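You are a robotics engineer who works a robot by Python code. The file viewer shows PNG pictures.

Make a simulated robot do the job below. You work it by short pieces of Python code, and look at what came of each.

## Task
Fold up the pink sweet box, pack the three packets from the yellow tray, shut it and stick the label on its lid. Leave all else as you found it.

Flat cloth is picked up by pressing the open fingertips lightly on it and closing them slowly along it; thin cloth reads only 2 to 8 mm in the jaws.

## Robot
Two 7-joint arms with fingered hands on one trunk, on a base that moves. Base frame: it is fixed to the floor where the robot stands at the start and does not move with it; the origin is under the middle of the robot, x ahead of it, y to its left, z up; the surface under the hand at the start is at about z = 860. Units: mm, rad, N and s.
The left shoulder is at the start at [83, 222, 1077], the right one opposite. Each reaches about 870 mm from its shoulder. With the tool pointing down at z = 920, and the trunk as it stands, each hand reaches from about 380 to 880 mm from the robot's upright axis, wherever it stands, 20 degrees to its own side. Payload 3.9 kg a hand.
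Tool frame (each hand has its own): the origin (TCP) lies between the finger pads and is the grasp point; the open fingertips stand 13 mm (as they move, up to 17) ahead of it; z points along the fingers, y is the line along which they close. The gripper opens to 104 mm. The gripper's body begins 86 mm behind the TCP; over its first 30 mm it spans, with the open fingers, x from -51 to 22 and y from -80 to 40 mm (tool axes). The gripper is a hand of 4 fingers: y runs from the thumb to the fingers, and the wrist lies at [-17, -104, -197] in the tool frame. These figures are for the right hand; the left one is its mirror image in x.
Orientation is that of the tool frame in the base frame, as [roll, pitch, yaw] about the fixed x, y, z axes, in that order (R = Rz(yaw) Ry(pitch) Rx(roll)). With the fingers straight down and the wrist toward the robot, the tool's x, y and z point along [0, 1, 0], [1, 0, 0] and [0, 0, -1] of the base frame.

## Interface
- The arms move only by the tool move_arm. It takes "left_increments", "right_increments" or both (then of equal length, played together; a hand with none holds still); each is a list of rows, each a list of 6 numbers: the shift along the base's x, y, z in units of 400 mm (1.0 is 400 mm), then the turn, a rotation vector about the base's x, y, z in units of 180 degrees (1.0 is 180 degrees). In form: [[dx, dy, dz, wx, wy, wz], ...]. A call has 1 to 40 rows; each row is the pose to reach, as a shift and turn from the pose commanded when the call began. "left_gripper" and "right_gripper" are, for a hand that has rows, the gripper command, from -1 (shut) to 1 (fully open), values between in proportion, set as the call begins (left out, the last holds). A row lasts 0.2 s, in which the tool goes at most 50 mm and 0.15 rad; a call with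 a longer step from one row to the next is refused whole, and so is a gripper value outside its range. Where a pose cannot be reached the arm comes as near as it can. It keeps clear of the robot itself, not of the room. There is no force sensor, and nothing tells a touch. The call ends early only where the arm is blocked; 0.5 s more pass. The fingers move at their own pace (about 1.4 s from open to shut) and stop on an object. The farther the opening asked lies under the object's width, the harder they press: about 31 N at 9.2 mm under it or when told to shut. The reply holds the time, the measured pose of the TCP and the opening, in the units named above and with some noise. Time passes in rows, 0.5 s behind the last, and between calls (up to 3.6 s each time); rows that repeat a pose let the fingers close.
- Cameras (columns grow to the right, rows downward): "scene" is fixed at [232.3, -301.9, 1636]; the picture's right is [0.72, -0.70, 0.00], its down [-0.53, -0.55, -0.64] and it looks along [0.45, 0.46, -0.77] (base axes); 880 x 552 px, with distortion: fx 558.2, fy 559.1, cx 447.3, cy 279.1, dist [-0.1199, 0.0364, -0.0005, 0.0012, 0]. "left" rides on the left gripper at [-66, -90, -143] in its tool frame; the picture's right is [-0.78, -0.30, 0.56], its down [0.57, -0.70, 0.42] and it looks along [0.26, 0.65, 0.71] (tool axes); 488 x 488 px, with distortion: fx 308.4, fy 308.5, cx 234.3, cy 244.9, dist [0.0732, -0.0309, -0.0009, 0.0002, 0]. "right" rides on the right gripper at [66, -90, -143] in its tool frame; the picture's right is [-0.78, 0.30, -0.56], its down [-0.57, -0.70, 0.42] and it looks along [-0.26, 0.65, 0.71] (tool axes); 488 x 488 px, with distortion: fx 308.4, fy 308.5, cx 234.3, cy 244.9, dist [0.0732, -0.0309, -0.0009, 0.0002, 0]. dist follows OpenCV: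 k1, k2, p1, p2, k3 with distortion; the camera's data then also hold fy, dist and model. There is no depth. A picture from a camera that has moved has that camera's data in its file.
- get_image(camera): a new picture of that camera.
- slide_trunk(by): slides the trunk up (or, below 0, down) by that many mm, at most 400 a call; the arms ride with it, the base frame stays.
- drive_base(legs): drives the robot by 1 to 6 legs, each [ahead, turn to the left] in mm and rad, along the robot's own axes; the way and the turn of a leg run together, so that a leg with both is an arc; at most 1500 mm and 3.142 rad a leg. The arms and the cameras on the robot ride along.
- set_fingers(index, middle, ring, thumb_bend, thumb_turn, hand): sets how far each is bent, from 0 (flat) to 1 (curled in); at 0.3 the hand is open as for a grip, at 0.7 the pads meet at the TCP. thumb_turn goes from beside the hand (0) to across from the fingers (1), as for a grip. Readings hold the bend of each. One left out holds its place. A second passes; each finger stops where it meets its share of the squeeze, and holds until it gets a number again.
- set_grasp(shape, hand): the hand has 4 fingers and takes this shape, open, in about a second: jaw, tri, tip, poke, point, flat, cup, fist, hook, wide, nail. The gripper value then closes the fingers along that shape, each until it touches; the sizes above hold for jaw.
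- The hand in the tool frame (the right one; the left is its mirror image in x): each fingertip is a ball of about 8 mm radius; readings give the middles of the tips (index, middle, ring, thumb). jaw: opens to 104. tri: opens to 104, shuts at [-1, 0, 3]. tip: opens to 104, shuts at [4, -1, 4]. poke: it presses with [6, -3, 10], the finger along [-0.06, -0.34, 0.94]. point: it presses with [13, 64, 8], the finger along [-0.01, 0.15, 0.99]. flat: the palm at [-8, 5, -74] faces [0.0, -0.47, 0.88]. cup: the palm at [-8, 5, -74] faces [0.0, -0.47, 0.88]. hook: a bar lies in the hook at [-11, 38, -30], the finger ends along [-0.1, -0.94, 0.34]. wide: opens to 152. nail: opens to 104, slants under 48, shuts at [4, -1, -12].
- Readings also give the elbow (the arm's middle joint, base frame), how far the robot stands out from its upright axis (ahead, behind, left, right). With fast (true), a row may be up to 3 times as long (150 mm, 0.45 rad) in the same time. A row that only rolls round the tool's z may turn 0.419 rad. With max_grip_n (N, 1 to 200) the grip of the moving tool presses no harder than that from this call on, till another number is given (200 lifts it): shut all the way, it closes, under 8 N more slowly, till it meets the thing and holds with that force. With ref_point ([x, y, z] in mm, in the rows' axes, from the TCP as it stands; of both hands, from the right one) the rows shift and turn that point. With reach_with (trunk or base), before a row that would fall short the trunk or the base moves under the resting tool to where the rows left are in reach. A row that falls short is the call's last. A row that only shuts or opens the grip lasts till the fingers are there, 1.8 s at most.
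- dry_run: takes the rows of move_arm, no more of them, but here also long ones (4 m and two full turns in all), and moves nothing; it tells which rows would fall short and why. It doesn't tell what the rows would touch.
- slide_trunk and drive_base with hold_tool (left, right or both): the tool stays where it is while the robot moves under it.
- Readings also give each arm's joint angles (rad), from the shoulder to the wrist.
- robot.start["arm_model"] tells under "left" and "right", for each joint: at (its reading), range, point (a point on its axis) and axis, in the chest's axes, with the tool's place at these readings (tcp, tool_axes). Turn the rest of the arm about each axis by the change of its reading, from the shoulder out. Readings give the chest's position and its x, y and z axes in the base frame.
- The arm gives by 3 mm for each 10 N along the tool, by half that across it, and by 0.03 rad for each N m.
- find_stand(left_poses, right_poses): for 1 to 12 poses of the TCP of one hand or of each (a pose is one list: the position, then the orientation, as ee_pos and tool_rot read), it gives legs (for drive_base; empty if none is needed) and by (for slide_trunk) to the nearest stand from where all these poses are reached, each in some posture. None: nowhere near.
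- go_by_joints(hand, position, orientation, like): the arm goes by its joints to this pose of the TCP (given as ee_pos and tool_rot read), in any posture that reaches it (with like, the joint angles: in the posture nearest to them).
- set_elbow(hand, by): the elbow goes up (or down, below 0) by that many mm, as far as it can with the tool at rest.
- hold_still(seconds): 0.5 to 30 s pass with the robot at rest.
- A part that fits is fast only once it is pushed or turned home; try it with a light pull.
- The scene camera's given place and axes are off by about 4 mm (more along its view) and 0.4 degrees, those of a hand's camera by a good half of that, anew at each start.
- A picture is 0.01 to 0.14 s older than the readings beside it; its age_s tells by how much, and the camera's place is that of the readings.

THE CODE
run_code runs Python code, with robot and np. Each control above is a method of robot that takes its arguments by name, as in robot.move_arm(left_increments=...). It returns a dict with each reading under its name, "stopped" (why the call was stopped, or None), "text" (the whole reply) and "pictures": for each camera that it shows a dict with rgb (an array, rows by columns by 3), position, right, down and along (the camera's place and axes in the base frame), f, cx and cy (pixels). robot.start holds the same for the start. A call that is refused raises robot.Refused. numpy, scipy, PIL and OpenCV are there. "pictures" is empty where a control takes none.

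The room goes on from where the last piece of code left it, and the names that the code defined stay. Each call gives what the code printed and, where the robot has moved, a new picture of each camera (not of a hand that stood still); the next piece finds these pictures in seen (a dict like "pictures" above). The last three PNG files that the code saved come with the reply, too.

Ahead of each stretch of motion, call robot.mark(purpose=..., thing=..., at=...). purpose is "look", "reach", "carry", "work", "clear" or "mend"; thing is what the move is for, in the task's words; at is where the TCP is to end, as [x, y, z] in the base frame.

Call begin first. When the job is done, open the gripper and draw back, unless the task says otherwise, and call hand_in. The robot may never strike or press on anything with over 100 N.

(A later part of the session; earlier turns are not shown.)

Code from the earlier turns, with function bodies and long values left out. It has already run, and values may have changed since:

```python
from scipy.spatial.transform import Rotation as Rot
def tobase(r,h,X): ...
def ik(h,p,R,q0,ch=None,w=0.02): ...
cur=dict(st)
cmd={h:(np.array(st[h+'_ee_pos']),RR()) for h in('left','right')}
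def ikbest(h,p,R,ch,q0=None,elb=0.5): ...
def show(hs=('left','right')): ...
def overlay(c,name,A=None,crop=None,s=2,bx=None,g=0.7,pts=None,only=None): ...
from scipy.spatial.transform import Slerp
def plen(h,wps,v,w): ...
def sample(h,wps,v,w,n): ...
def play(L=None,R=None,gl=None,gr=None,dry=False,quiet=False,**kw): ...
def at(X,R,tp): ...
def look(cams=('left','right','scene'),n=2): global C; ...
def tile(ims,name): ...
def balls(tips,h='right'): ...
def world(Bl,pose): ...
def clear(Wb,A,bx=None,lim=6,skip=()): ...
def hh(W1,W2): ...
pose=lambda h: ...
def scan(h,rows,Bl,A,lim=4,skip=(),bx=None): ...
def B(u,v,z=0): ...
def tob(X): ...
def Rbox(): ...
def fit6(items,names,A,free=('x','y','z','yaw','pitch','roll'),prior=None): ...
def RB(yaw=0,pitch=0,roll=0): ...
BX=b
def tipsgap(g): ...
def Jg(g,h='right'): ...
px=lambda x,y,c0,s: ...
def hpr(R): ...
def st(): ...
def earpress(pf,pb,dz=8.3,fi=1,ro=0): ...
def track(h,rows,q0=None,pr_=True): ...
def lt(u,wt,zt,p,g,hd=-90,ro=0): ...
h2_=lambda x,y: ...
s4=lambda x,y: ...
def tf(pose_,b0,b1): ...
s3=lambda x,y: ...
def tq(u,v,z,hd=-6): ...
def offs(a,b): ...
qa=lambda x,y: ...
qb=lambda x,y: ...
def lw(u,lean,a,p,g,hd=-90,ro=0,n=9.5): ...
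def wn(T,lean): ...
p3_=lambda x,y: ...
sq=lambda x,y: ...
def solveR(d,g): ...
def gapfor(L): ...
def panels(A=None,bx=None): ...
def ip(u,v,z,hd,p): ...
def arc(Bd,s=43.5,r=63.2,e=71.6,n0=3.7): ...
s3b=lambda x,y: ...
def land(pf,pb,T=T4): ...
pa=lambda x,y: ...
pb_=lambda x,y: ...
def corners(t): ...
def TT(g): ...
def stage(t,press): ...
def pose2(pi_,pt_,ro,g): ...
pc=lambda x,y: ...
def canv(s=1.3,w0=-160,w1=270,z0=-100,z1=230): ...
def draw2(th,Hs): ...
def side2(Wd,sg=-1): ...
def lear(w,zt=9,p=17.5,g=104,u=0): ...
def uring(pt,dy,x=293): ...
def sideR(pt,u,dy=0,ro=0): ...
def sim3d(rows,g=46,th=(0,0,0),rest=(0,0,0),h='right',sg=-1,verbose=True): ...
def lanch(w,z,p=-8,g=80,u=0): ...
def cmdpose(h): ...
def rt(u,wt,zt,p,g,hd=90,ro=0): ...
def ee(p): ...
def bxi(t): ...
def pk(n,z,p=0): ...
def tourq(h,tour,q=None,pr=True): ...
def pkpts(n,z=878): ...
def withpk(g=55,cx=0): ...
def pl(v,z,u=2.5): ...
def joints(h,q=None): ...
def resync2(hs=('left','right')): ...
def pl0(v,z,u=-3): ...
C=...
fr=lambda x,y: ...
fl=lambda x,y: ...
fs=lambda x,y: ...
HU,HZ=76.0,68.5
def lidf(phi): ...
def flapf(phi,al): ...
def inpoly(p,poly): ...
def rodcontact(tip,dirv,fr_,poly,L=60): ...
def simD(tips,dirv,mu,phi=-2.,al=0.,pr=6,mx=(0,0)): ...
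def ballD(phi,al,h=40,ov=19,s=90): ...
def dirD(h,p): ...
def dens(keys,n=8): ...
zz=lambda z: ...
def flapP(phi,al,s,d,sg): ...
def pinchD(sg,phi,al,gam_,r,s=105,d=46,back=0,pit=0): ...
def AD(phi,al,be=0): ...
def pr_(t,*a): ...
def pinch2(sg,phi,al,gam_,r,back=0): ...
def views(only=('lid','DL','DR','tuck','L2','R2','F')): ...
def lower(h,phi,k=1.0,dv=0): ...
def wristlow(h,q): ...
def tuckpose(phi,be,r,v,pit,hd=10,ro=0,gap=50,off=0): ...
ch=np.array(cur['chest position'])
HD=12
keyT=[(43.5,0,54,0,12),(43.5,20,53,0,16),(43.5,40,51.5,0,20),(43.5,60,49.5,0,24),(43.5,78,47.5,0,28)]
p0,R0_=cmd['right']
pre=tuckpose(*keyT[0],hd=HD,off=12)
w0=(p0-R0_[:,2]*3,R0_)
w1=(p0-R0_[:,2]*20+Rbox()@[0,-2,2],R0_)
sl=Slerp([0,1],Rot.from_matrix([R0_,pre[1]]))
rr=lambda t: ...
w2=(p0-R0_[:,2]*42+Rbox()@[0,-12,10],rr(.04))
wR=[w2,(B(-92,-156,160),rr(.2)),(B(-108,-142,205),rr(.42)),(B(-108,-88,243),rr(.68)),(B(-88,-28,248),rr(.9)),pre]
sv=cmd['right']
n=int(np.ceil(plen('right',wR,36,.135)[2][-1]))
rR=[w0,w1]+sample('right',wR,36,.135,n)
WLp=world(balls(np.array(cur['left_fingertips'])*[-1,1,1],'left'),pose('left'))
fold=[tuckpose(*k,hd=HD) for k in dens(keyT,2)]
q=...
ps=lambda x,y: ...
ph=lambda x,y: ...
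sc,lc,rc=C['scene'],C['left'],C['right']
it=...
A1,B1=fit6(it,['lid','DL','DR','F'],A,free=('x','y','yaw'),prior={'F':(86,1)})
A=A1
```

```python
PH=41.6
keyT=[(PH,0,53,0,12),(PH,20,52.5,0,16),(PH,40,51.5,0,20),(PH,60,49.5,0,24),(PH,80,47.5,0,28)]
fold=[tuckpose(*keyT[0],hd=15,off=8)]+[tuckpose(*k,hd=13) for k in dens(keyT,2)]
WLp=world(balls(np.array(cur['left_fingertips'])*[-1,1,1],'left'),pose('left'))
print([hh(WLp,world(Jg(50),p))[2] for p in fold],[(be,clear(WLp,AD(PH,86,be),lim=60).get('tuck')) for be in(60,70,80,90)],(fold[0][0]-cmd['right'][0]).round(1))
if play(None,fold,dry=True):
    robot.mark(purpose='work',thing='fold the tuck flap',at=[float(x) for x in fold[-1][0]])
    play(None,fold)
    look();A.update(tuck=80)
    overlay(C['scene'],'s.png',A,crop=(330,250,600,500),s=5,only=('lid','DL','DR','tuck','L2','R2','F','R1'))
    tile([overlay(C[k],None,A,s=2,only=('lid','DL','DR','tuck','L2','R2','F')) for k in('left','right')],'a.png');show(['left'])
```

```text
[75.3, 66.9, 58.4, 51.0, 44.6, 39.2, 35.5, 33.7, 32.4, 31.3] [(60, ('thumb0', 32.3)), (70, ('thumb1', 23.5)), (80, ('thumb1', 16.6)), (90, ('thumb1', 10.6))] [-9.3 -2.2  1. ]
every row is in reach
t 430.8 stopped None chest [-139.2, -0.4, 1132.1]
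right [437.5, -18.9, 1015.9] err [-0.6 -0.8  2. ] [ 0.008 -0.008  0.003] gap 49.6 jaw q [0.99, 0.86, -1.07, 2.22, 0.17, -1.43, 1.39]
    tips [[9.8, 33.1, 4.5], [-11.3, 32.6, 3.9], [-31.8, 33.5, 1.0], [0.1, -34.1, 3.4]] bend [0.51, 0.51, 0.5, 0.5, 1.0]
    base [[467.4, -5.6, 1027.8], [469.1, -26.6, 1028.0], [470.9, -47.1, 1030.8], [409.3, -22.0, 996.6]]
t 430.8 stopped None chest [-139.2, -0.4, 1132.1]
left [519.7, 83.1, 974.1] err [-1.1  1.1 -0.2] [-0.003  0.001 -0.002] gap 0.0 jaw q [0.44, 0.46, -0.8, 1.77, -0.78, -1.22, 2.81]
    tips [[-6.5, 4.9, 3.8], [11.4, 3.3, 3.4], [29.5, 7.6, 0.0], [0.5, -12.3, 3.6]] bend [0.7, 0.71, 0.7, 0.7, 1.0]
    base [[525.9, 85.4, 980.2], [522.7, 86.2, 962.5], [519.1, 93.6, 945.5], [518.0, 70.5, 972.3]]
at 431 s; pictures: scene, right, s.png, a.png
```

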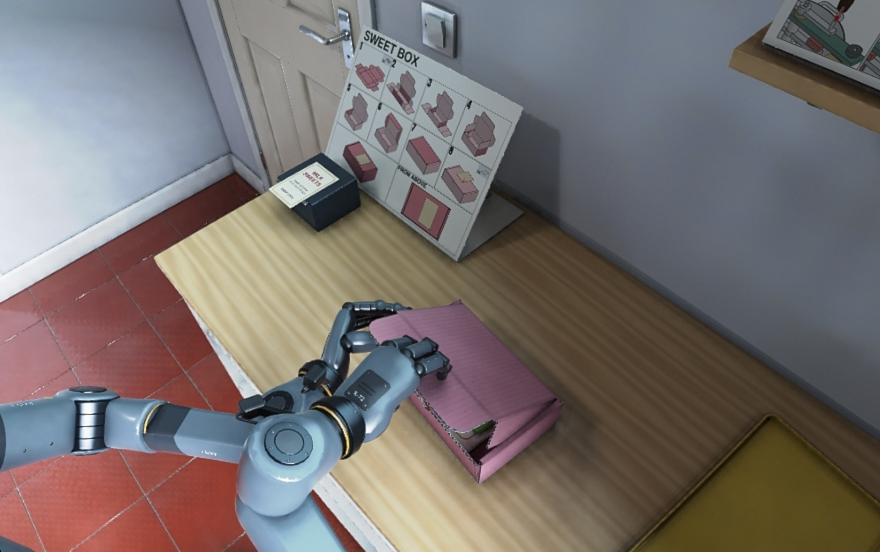

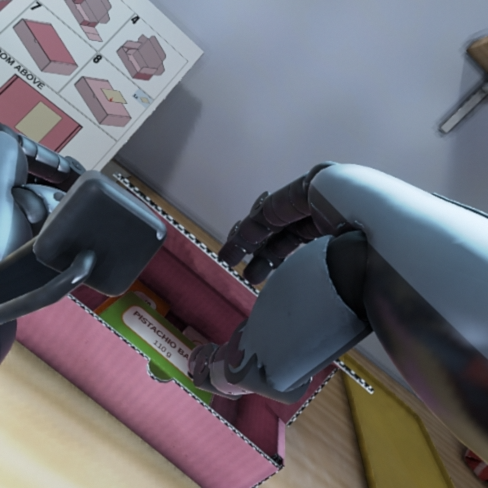

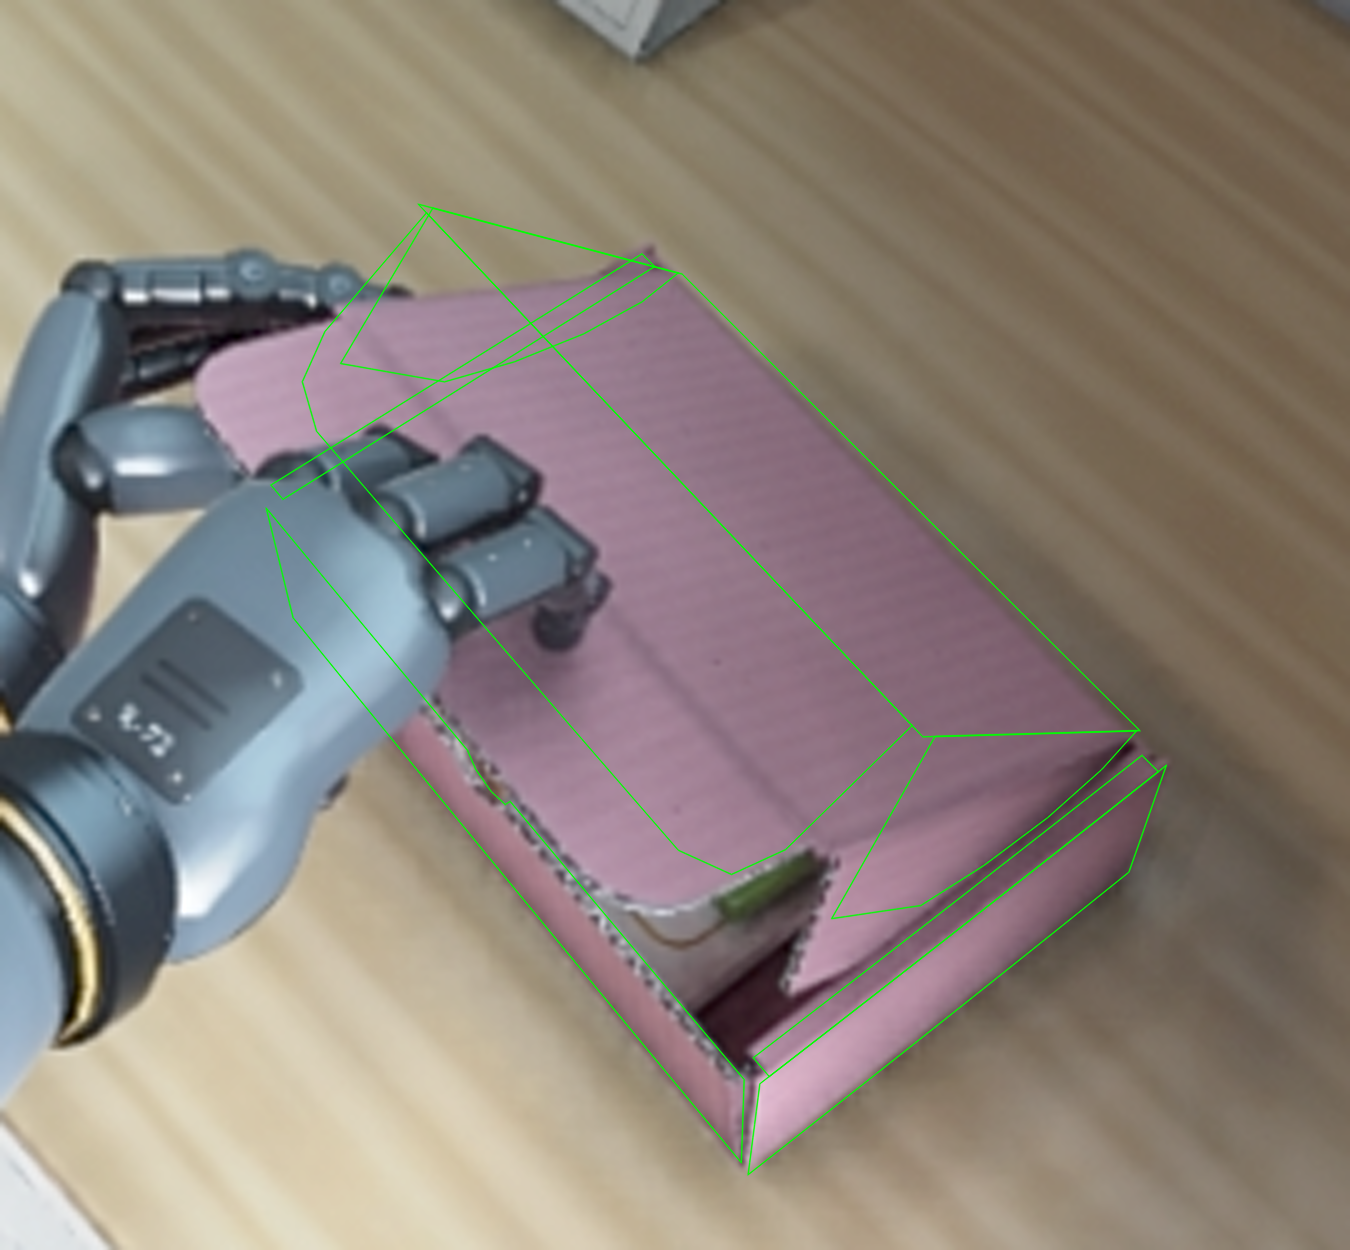

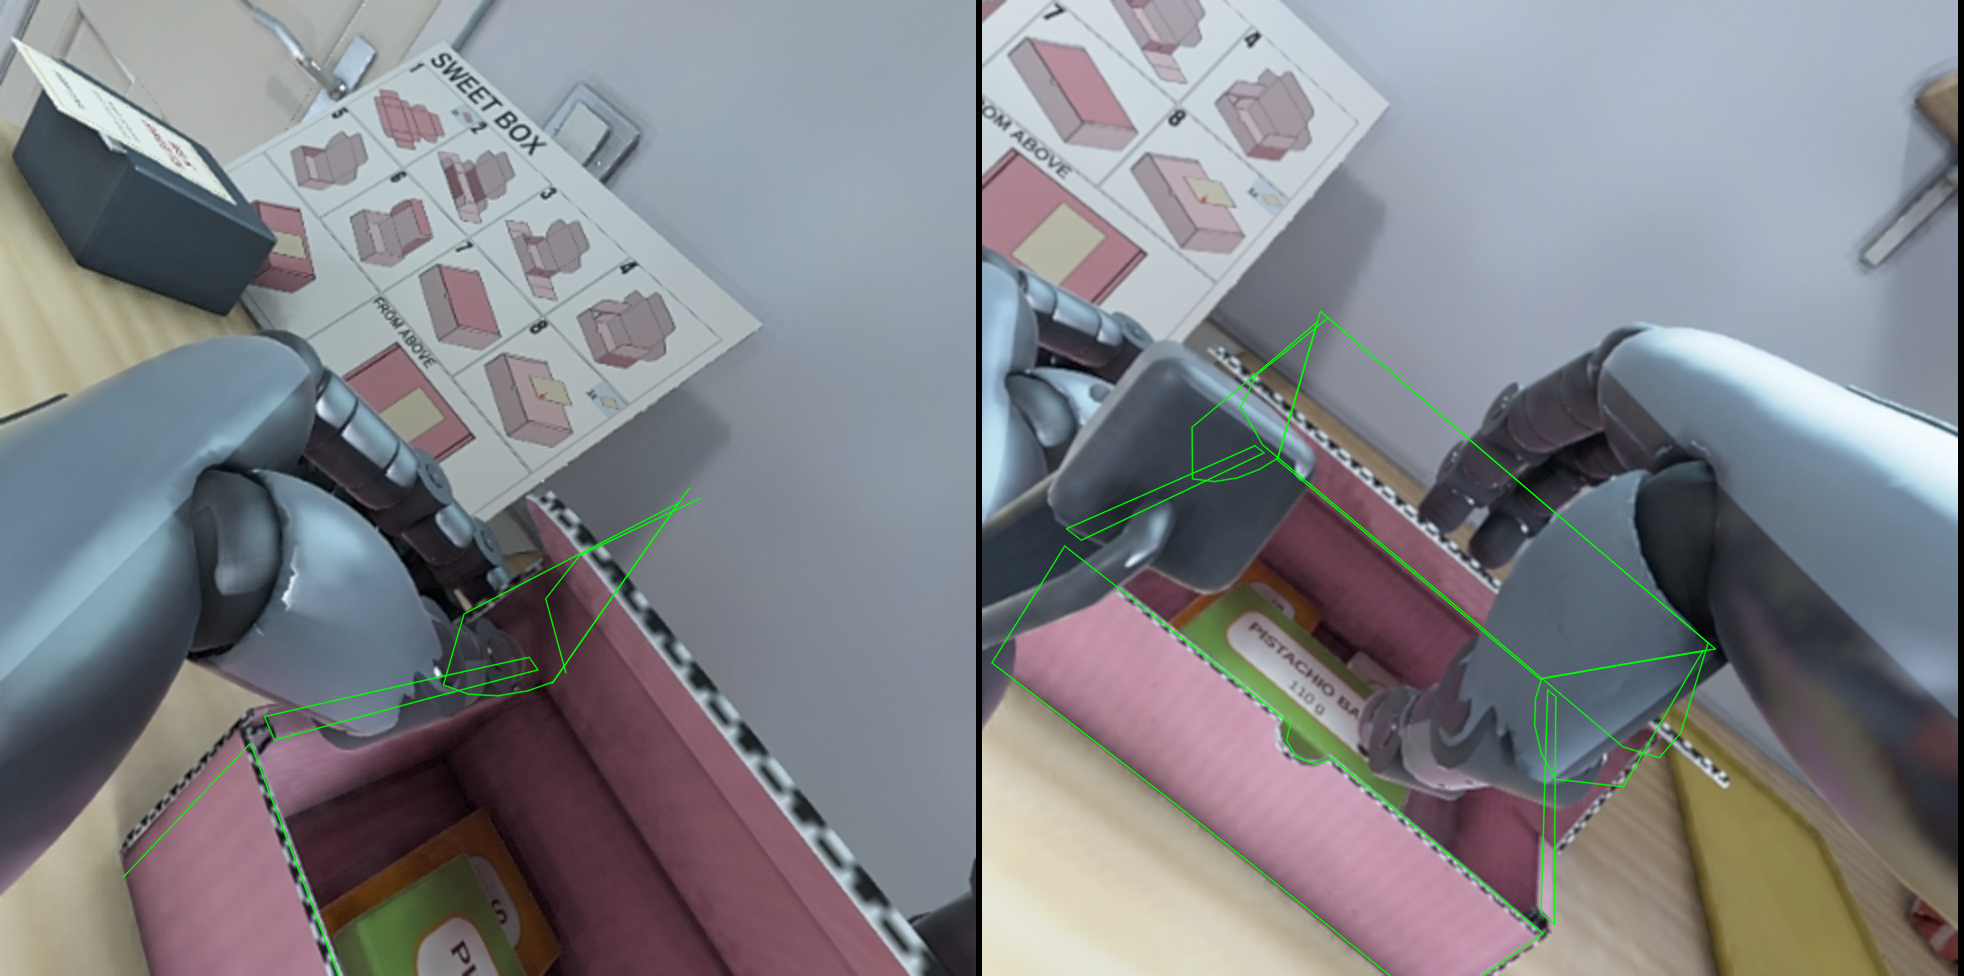

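```python
sc,lc,rc=C['scene'],C['left'],C['right']
it=[(sc,'R1',0,ps(748,1168)),(sc,'R1',2,ps(1166,762)),(sc,'F',8,ps(748,1076)),(sc,'DR',5,ps(790,990)),(sc,'lid',3,ps(825,850)),(sc,'L1',2,ps(652,248)),(sc,'tuck',5,ps(590,890)),
(lc,'F',2,ph(254,738)),(lc,'L1',1,ph(256,712)),(lc,'tuck',3,ph(545,512)),(rc,'F',5,ph(1293-982,757)),(rc,'F',8,ph(1535-982,922)),(rc,'DR',5,ph(1562-982,845))]
A1,B1=fit6(it,['lid','tuck','DR','F'],A,free=('x','y','yaw'),prior={'F':(87,1),'DR':(86,1)})
BX.update(B1);A=A1
overlay(C['scene'],'s.png',A,crop=(330,250,600,500),s=5,only=('lid','DL','DR','tuck','L2','R2','F','R1'))
tile([overlay(C[k],None,A,s=2,only=('lid','DL','DR','tuck','L2','R2','F')) for k in('left','right')],'a.png')
def lidco(X,phi=None):
    phi=A['lid']+A['B']-90 if phi is None else phi;es,en=lidf(phi);Q=tob(X)-[HU,0,HZ];return np.c_[Q@es,Q[:,1],Q@en].round(1)
for h in('left','right'): print(h,lidco(tobase(cur,h,cur[h+'_fingertips'])).tolist())
```

```text
{'lid': 58.9, 'tuck': 13.5, 'DR': 86.3, 'F': 87.9} {'x': 539.4, 'y': -31.9, 'z': 862.4, 'yaw': -6.5, 'pitch': 0.0, 'roll': 0.0} res [0.2 0.4 1.1 1.3 1.8 0.8 4.6 0.9 0.5 0.4 2.8 3.8 1.5]
left [[112.9, 114.9, 15.4], [105.9, 115.4, 32.0], [100.3, 122.3, 48.6], [113.7, 99.3, 25.4]]
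right [[179.0, 17.9, 1.9], [175.7, -2.8, -0.5], [173.8, -22.9, -5.1], [208.5, -5.0, 58.8]]
at 431 s; pictures: s.png, a.png
```

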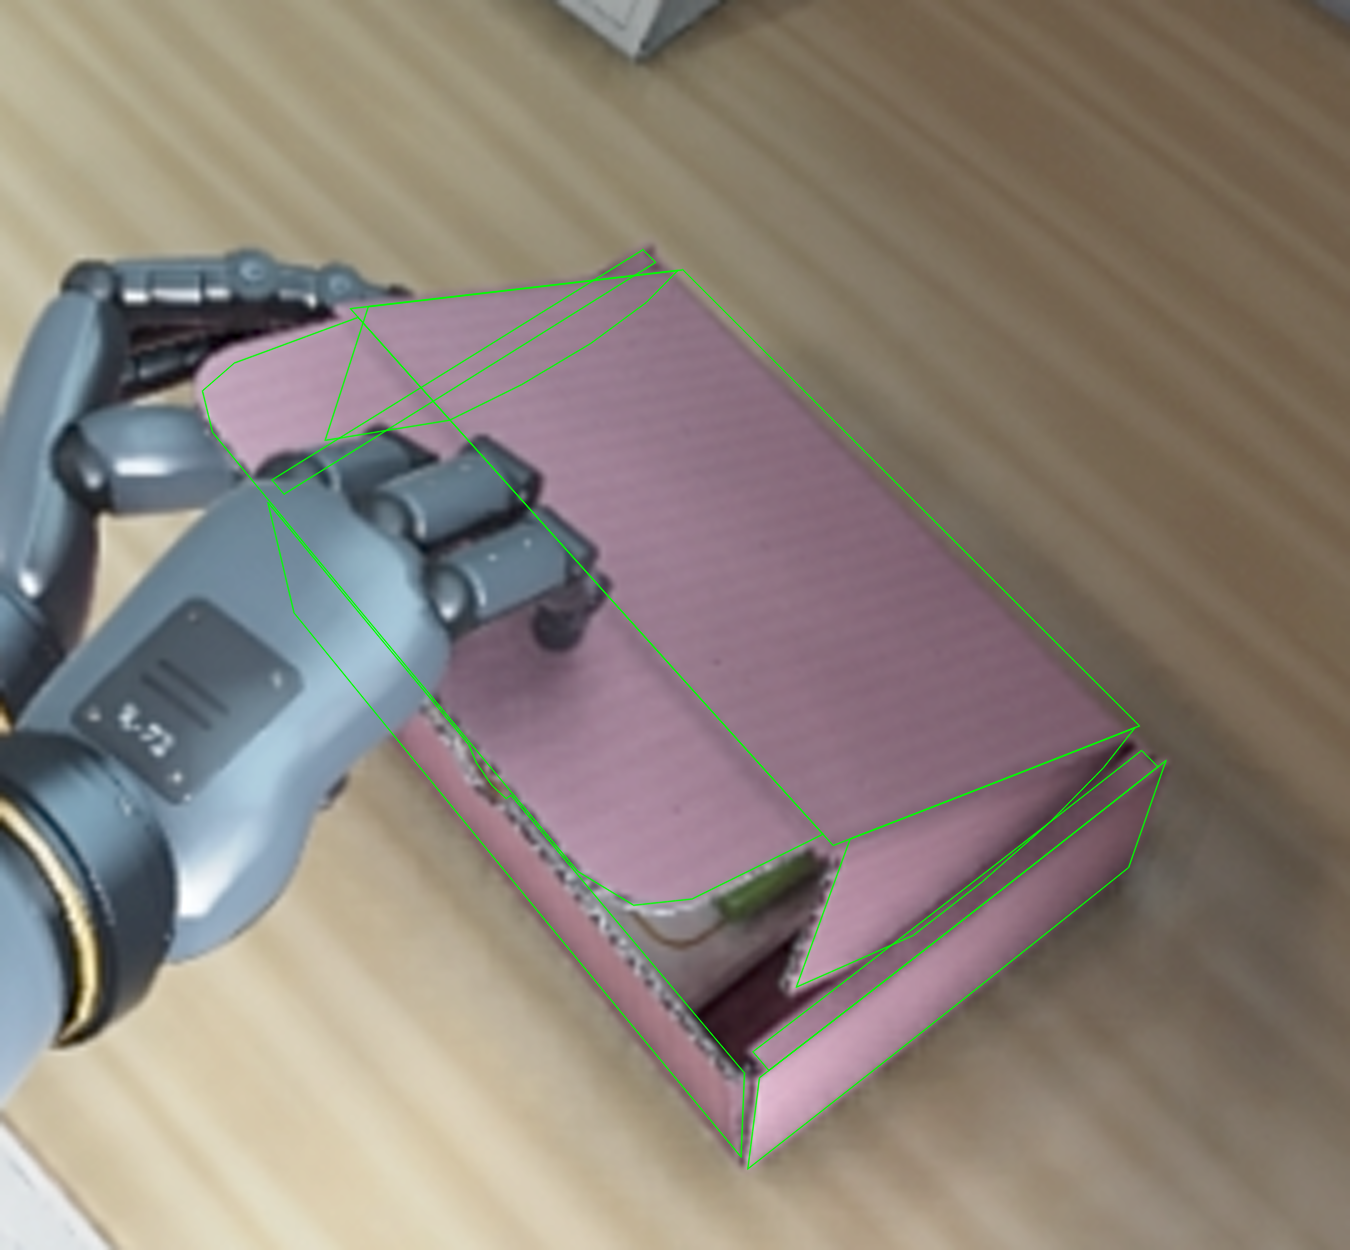

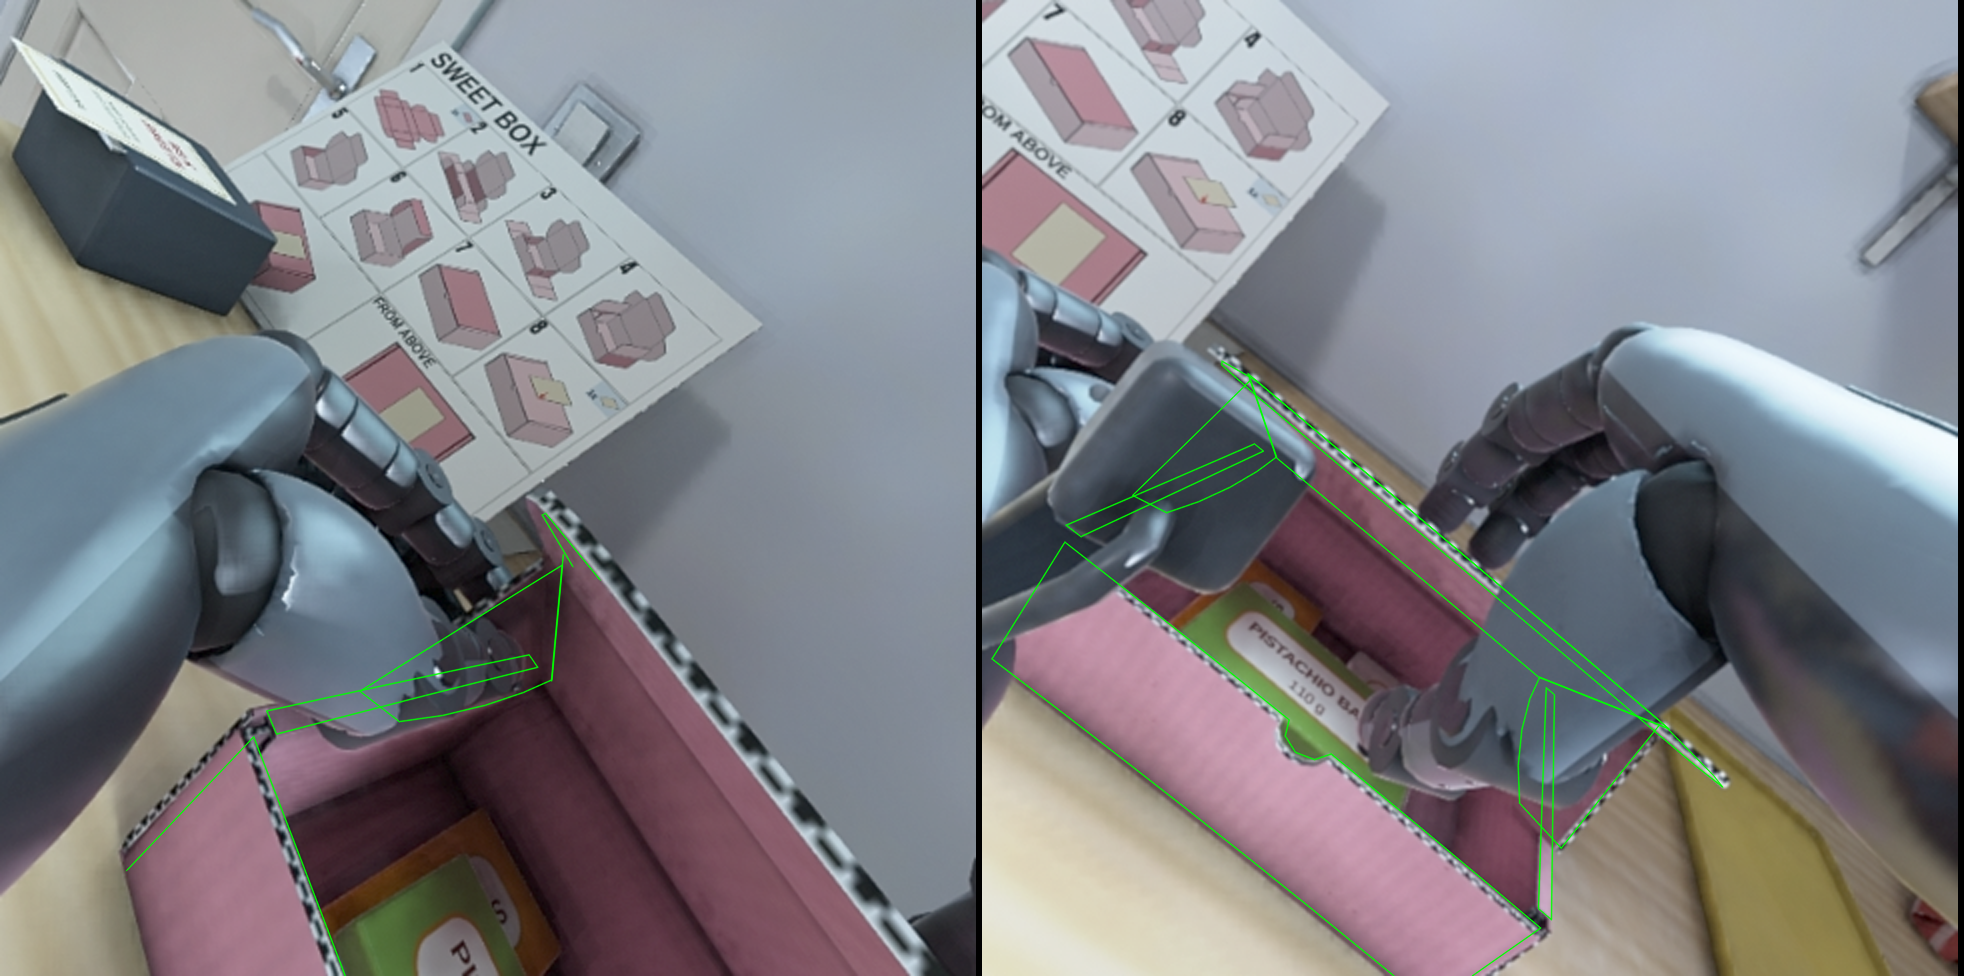

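```python
def LC(phi,s,v,d):
    es,en=lidf(phi);return np.array([HU,v,HZ])+s*es+d*en
def propL(u=-32,v=100,z=85,g=-8,r=65,gap=104,pit=0):
    return at(B(u,v,z),RB(g,pit,-r),tipsgap(gap)[3]*[-1,1,1])
def thumbT(phi,be,r,v,pit,hd=6,gap=50,off=0):
    b=np.radians(be);o=10.5+off
    return at(B(*LC(phi,146+r*np.cos(b)+o*np.sin(b),v,r*np.sin(b)-o*np.cos(b))),RB(hd,pit),tipsgap(gap)[3])
for g,r,z in((-8,65,85),(-4,65,85),(-8,60,85),(-14,65,85),(-8,70,85)):
    p=propL(g=g,r=r,z=z);Wl=world(Jg(104,'left'),p)
    q,e1,e2,m=ikbest('left',*p,ch,[0.66,1.0,-0.4,1.8,1.08,-0.8,1.4])
    print(g,r,tob(Wl[0][np.char.endswith(Wl[1],'T'),:3]).tolist(),[(f,clear(Wl,AD(f,85,110),lim=8)) for f in(43,)],q.round(2),wristlow('left',q))
Wl=world(Jg(104,'left'),propL())
keyT=[(43.5,5,55,68,14),(43.5,30,52,68,14),(43.5,55,48,68,13),(43.5,80,43,68,12),(43.5,100,39,68,11),(43.5,114,36,68,10),(55,114,38,68,17),(69,112,38,68,30)]
q=np.array(cur['right_joint angles'])
for k in keyT:
    p=thumbT(*k);Wr=world(Jg(50),p);q,e1,e2,m=ikbest('right',*p,ch,q);print(k,tob(p[0])[0],clear(Wr,AD(k[0],86,k[1]),lim=12),hh(Wl,Wr),q.round(2),round(m,2))
```

```text
-8 65 [[85.3, 76.1, 94.8], [86.7, 85.7, 74.0], [88.6, 99.4, 53.9], [-32.0, 100.0, 85.0]] [(43, {'B': ('middleT', 2.3), 'lid': ('middleT', 2.3), 'BL': ('ring2', 6.1), 'L1': ('ring1', 8.0), 'DL': ('thumb2', -5.3)})] [ 0.82  0.47 -0.27  1.18  1.58 -1.04  0.34] (np.float64(61.2), array([ 523.,  262., 1014.]))
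-4 65 [[86.7, 84.3, 94.8], [87.4, 94.0, 74.0], [88.3, 107.8, 53.9], [-32.0, 100.0, 85.0]] [(43, {'B': ('middleT', 2.9), 'lid': ('middleT', 2.9), 'BL': ('ringT', 4.2), 'L1': ('ring2', 6.4), 'DL': ('thumb2', -4.9)})] [ 0.77  0.51 -0.3   1.27  1.55 -0.96  0.43] (np.float64(64.5), array([ 509.,  261., 1014.]))
-8 60 [[85.2, 75.3, 94.1], [86.8, 86.7, 74.2], [89.0, 102.0, 55.4], [-32.0, 100.0, 85.0]] [(43, {'B': ('middleT', 2.5), 'lid': ('middleT', 2.5), 'BL': ('ring2', 6.0), 'DL': ('thumb2', -6.2)})] [ 0.83  0.51 -0.34  1.22  1.55 -1.02  0.37] (np.float64(81.9), array([ 521.,  255., 1030.]))
-14 65 [[82.2, 64.0, 94.8], [84.5, 73.4, 74.0], [87.9, 86.8, 53.9], [-32.0, 100.0, 85.0]] [(43, {'B': ('middleT', 0.5), 'lid': ('middleT', 0.5), 'BL': ('ring1', 7.2), 'DL': ('thumb2', -6.0)})] [ 0.91  0.42 -0.23  1.02  1.63 -1.16  0.2 ] (np.float64(57.7), array([ 543.,  260., 1014.]))
-8 70 [[85.4, 77.0, 95.4], [86.5, 84.8, 73.8], [88.2, 96.6, 52.6], [-32.0, 100.0, 85.0]] [(43, {'B': ('middleT', 2.1), 'lid': ('middleT', 2.1), 'BL': ('ring2', 6.4), 'L1': ('ring1', 7.3), 'DL': ('thumb2', -4.6)})] [ 0.81  0.43 -0.2   1.13  1.62 -1.07  0.3 ] (np.float64(41.2), array([524., 267., 998.]))
(43.5, 5, 55, 68, 14) [-26.3  71.4 229.9] {'tuck': ('thumbT', 0.6)} ('thumb0', 'indexT', 113.2) [ 1.65  0.7  -1.31  1.7   0.88 -1.39  1.44] 0.62
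(43.5, 30, 52, 68, 14) [-39.   71.4 210.5] {'tuck': ('thumbT', 0.9)} ('thumb0', 'indexT', 97.6) [ 1.76  0.75 -1.48  1.78  0.93 -1.31  1.56] 0.7
(43.5, 55, 48, 68, 13) [-40.9  71.4 188.3] {'tuck': ('thumbT', 1.2)} ('thumb1', 'indexT', 79.4) [ 1.76  0.74 -1.53  1.79  0.93 -1.27  1.6 ] 0.73
(43.5, 80, 43, 68, 12) [-33.4  71.4 169.5] {'lid': ('indexT', 5.6), 'tuck': ('thumbT', 1.5)} ('thumb1', 'indexT', 65.4) [ 1.73  0.72 -1.54  1.75  0.91 -1.25  1.59] 0.76
(43.5, 100, 39, 68, 11) [-23.2  71.5 158.8] {'lid': ('indexT', 5.3), 'tuck': ('thumbT', 1.7)} ('thumbT', 'thumbT', 59.0) [ 1.7   0.7  -1.53  1.7   0.91 -1.24  1.56] 0.77
(43.5, 114, 36, 68, 10) [-14.9  71.5 154.1] {'lid': ('indexT', 7.6), 'tuck': ('thumbT', 1.8)} ('thumbT', 'thumbT', 53.2) [ 1.68  0.68 -1.52  1.66  0.92 -1.23  1.53] 0.78
(55, 114, 38, 68, 17) [-29.4  71.3 129.9] {'lid': ('indexT', 2.8), 'tuck': ('thumbT', 1.8)} ('thumbT', 'thumbT', 37.1) [ 1.59  0.7  -1.54  1.77  0.67 -1.27  1.67] 0.74
(69, 112, 38, 68, 30) [-42.1  71.  102.4] {'F': ('thumbT', 6.8), 'lid': ('indexT', 2.3), 'tuck': ('thumbT', 1.8)} ('thumb2', 'indexT', 22.2) [ 1.4   0.67 -1.54  1.84  0.23 -1.37  1.8 ] 0.64
at 431 s; pictures: none, as the robot has not moved
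```

```python
phi0=56.6;base0={'left':cmd['left']}
rL=[lower('left',x,.8) for x in(56,54,51,48,45.5,44)]
th=tipsgap(50)[3]
wR=[at(B(-126,-2,185),RB(11,23),th),at(B(-102,8,240),RB(9,16),th)]
rR=sample('right',wR,36,.13,5);rR.append(rR[-1])
BL_=balls(np.array(cur['left_fingertips'])*[-1,1,1],'left')
print([hh(world(BL_,a),world(Jg(50),b))[2] for a,b in zip(rL,rR)],[clear(world(Jg(50),b),AD(f,86,8),lim=8) for f,b in zip((56,54,51,48,45.5,44),rR)])
if play(rL,rR,dry=True):
    robot.mark(purpose='mend',thing='raise the lid again to prop it for folding the tuck',at=[float(x) for x in rL[-1][0]])
    play(rL,rR,gl=0,max_grip_n=5)
    look();A=AD(44,86,8)
    def views2():
        overlay(C['scene'],'s.png',A,crop=(330,250,600,500),s=5,only=('lid','DL','DR','tuck','L2','R2','F','R1'))
        tile([overlay(C[k],None,A,s=2,only=('lid','DL','DR','tuck','L2','R2','F')) for k in('left','right')],'a.png')
    views2()
```

```text
[32.4, 32.8, 33.4, 35.1, 38.7, 34.2] [{}, {}, {}, {}, {}, {}]
every row is in reach
t 432.9 stopped None chest [-139.0, 0.7, 1132.9]
left [533.1, 79.5, 997.8] err [ 0.4 -1.1  1.2] [-0.001  0.     0.003] gap 0.0 jaw q [0.5, 0.35, -0.7, 1.81, -0.58, -1.32, 2.5]
    tips [[-6.5, 4.9, 3.8], [11.4, 3.3, 3.4], [29.5, 7.6, 0.0], [-1.5, -12.0, 3.1]] bend [0.71, 0.71, 0.7, 0.69, 1.0]
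    base [[540.3, 81.7, 1002.8], [534.0, 82.9, 986.0], [527.5, 90.6, 970.0], [531.4, 67.1, 998.1]]
right [471.7, -10.0, 1114.9] err [0.6 0.9 0.1] [ 0.001 -0.003  0.006] gap 49.6 jaw q [1.27, 0.73, -0.87, 1.98, 0.65, -1.64, 1.22]
    tips [[9.8, 33.1, 4.5], [-11.3, 32.6, 3.9], [-31.8, 33.5, 1.0], [0.1, -34.1, 3.4]] bend [0.5, 0.51, 0.51, 0.5, 1.0]
    base [[504.2, 1.4, 1119.8], [504.6, -19.7, 1120.2], [505.7, -40.2, 1123.2], [439.9, -11.5, 1102.1]]
at 433 s; pictures: scene, right, left, s.png, a.png
```

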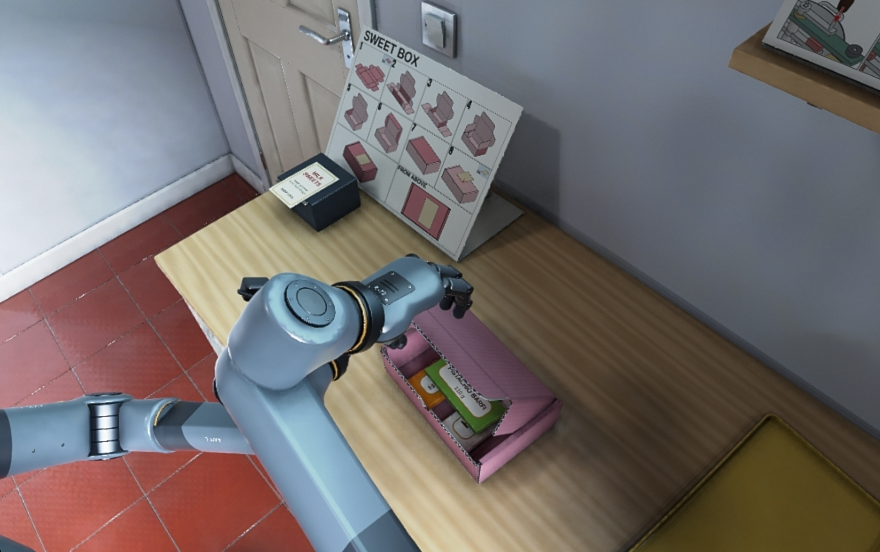

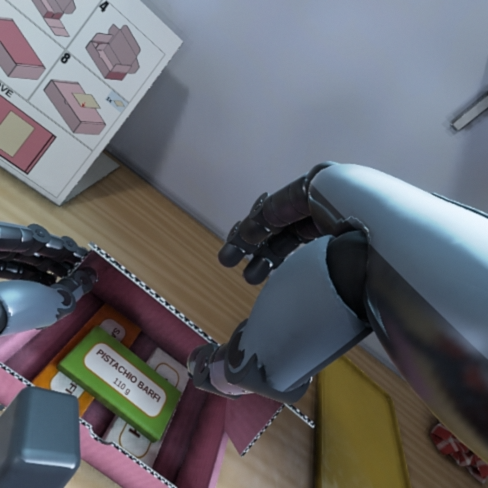

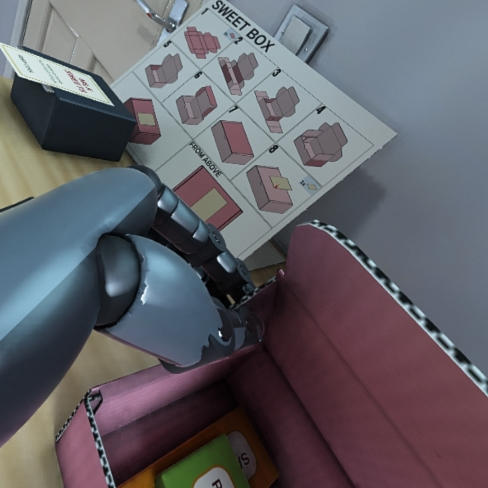

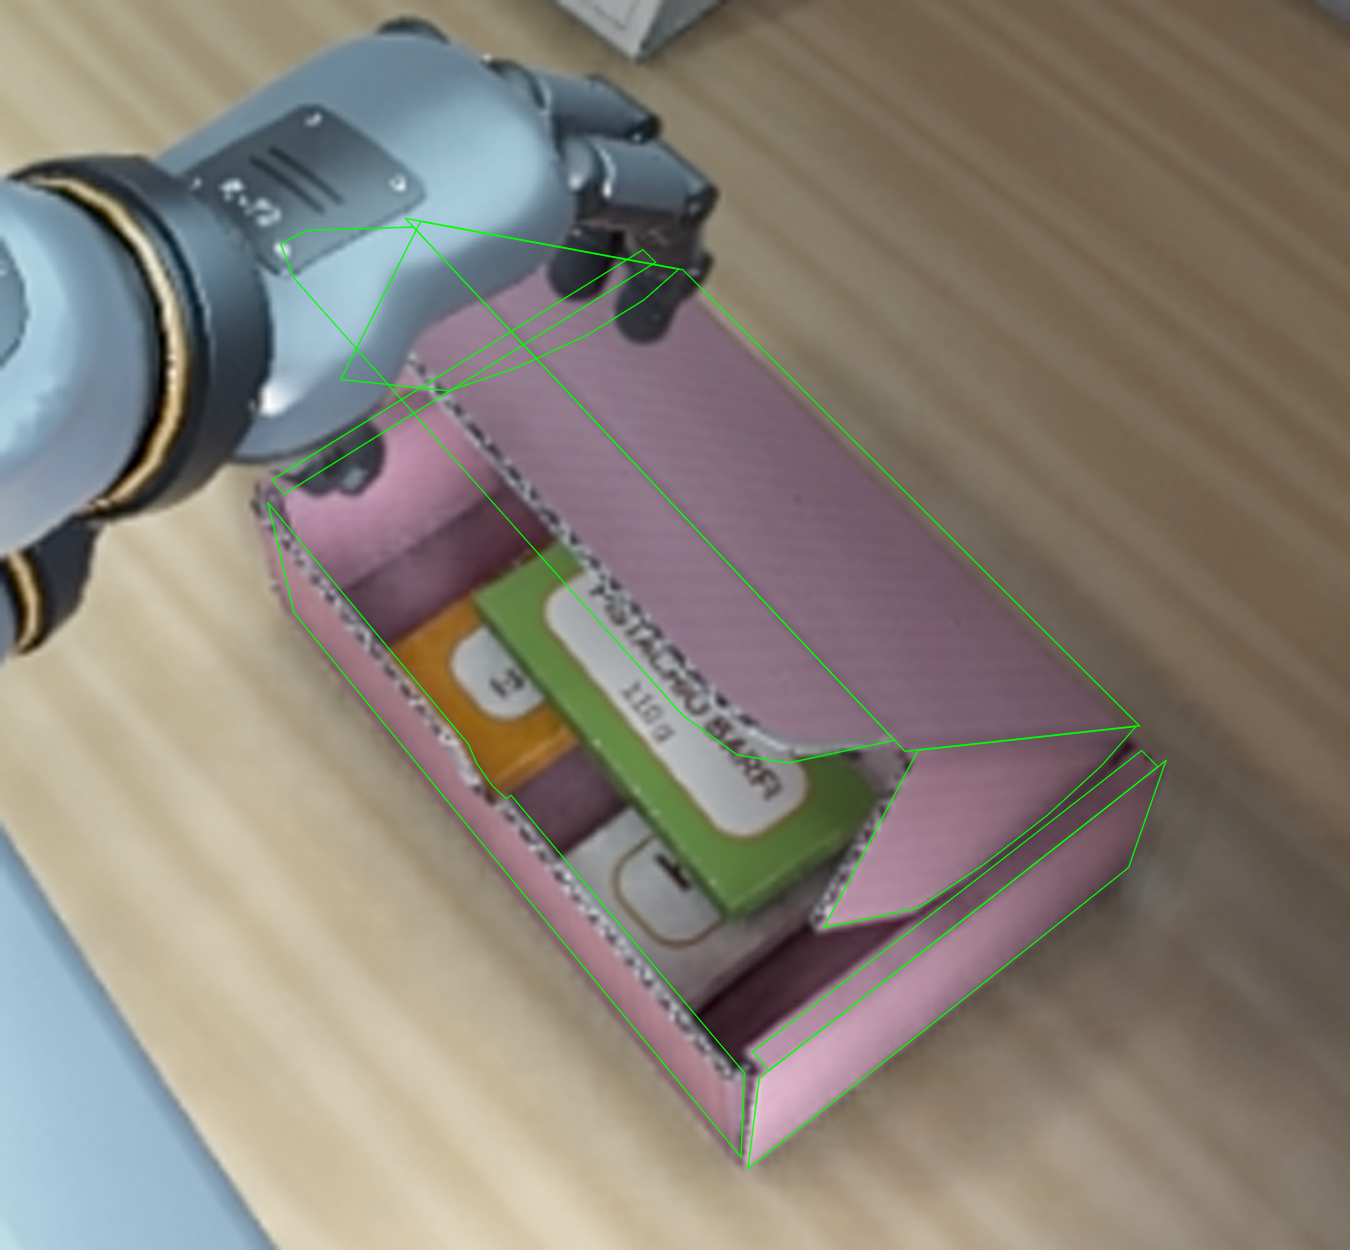

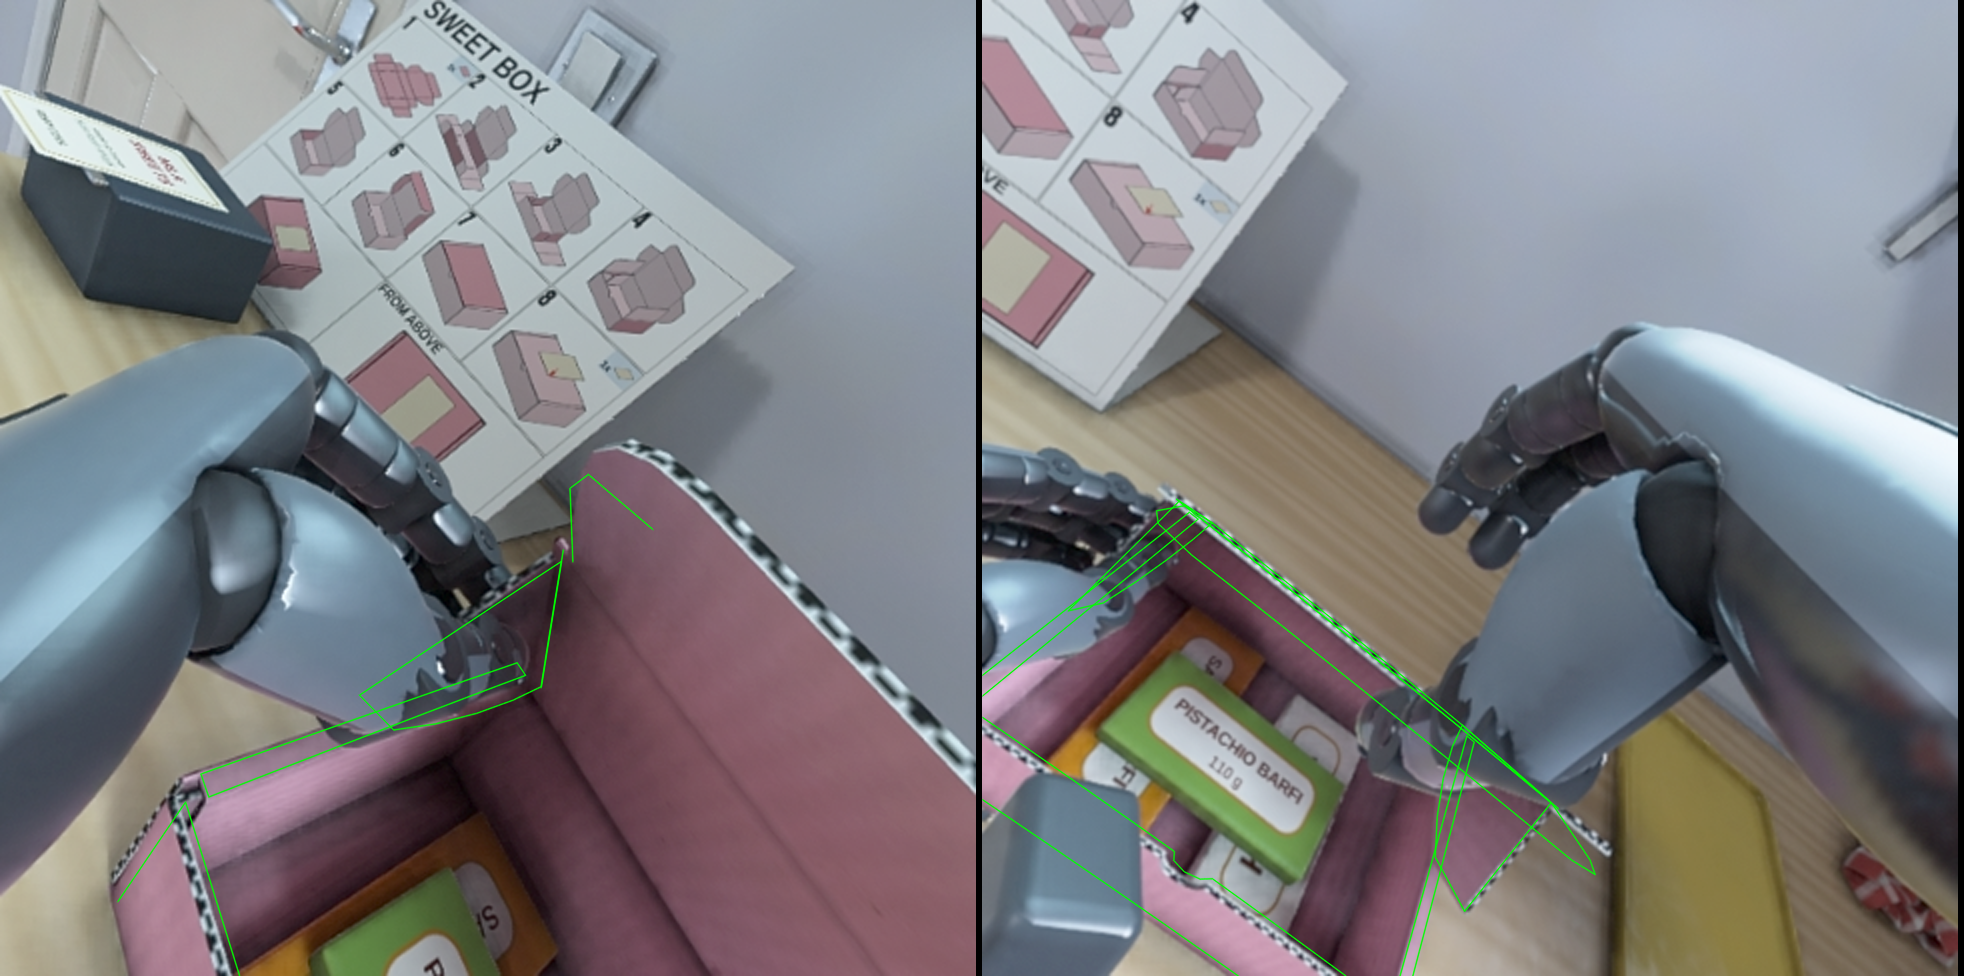

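```python
A=AD(44,85,1);resync2(['right'])
p0,R0_=cmd['left'];print(tob(p0),np.round(hpr(R0_)))
Rf=propL(g=-8,r=69)[1];Rm=RB(22,0,-68)
def thL(u,v,z,R,gap): return at(B(u,v,z),R,tipsgap(gap)[3]*[-1,1,1])
s1=Slerp([0,1],Rot.from_matrix([R0_,Rm]));r1=lambda t:s1(t).as_matrix()
print(tob(p0+R0_@(tipsgap(26)[3]*[-1,1,1])))
rA=[(p0-R0_[:,2]*1.5,R0_),(p0-R0_[:,2]*4,R0_)]
spec=[(-38,90,131,0.02,30),(-56,92,123,.1,44),(-70,95,113,.24,59),(-72,98,103,.39,74),(-66,100,94,.54,89),(-54,100,87,.69,104),(-42,100,83,.85,104),(-34,100,81.5,1,104)]
rB=[thL(u,v,z,r1(t),g) for u,v,z,t,g in spec];gs=[s[-1] for s in spec]
for g,u in((14.5,-31),(7,-30),(-.5,-30.5),(-8,-32)): rB.append(propL(u=u,z=81.5,g=g,r=69));gs.append(104)
rR=sample('right',[at(B(-80,25,252),RB(8,15),th),at(B(-60,64,256),RB(6,14),th)],36,.13,len(rB))
prev=rA[-1]
for p,g,b in zip(rB,gs,rR):
    print(np.linalg.norm(p[0]-prev[0]).round(),Rot.from_matrix(p[1]@prev[1].T).magnitude().round(2),[clear(world(Jg(g_,'left'),p),A,lim=4) for g_ in sorted({max(26,g-15),g,min(104,g+15)})],hh(world(Jg(g,'left'),p),world(Jg(50),b))[2]);prev=p
play(rA+rB,rR[:1]*2+rR,dry=True)
q=np.array(cur['left_joint angles'])
for p in rB:
    q,_,_=ik('left',*p,q,ch);print(q.round(2),wristlow('left',q))
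```

```text
[[-19.4 111.  134.2]] [ 71.   2. -71.]
[[-23.2  89.  132.9]]
Traceback (most recent call last):
  File "code397", line 14, in <module>
    print(np.linalg.norm(p[0]-prev[0]).round(),Rot.from_matrix(p[1]@prev[1].T).magnitude().round(2),[clear(world(Jg(g_,'left'),p),A,lim=4) for g_ in sorted({max(26,g-15),g,min(104,g+15)})],hh(world(Jg(g,'left'),p),world(Jg(50),b))[2]);prev=p
                                               ^^^^^^^^^^^^^^^^^^^^^^^^^^^^^^^^^^^^^^^^^^^^^^^^^
AttributeError: 'float' object has no attribute 'round'
at 433 s; pictures: scene
```

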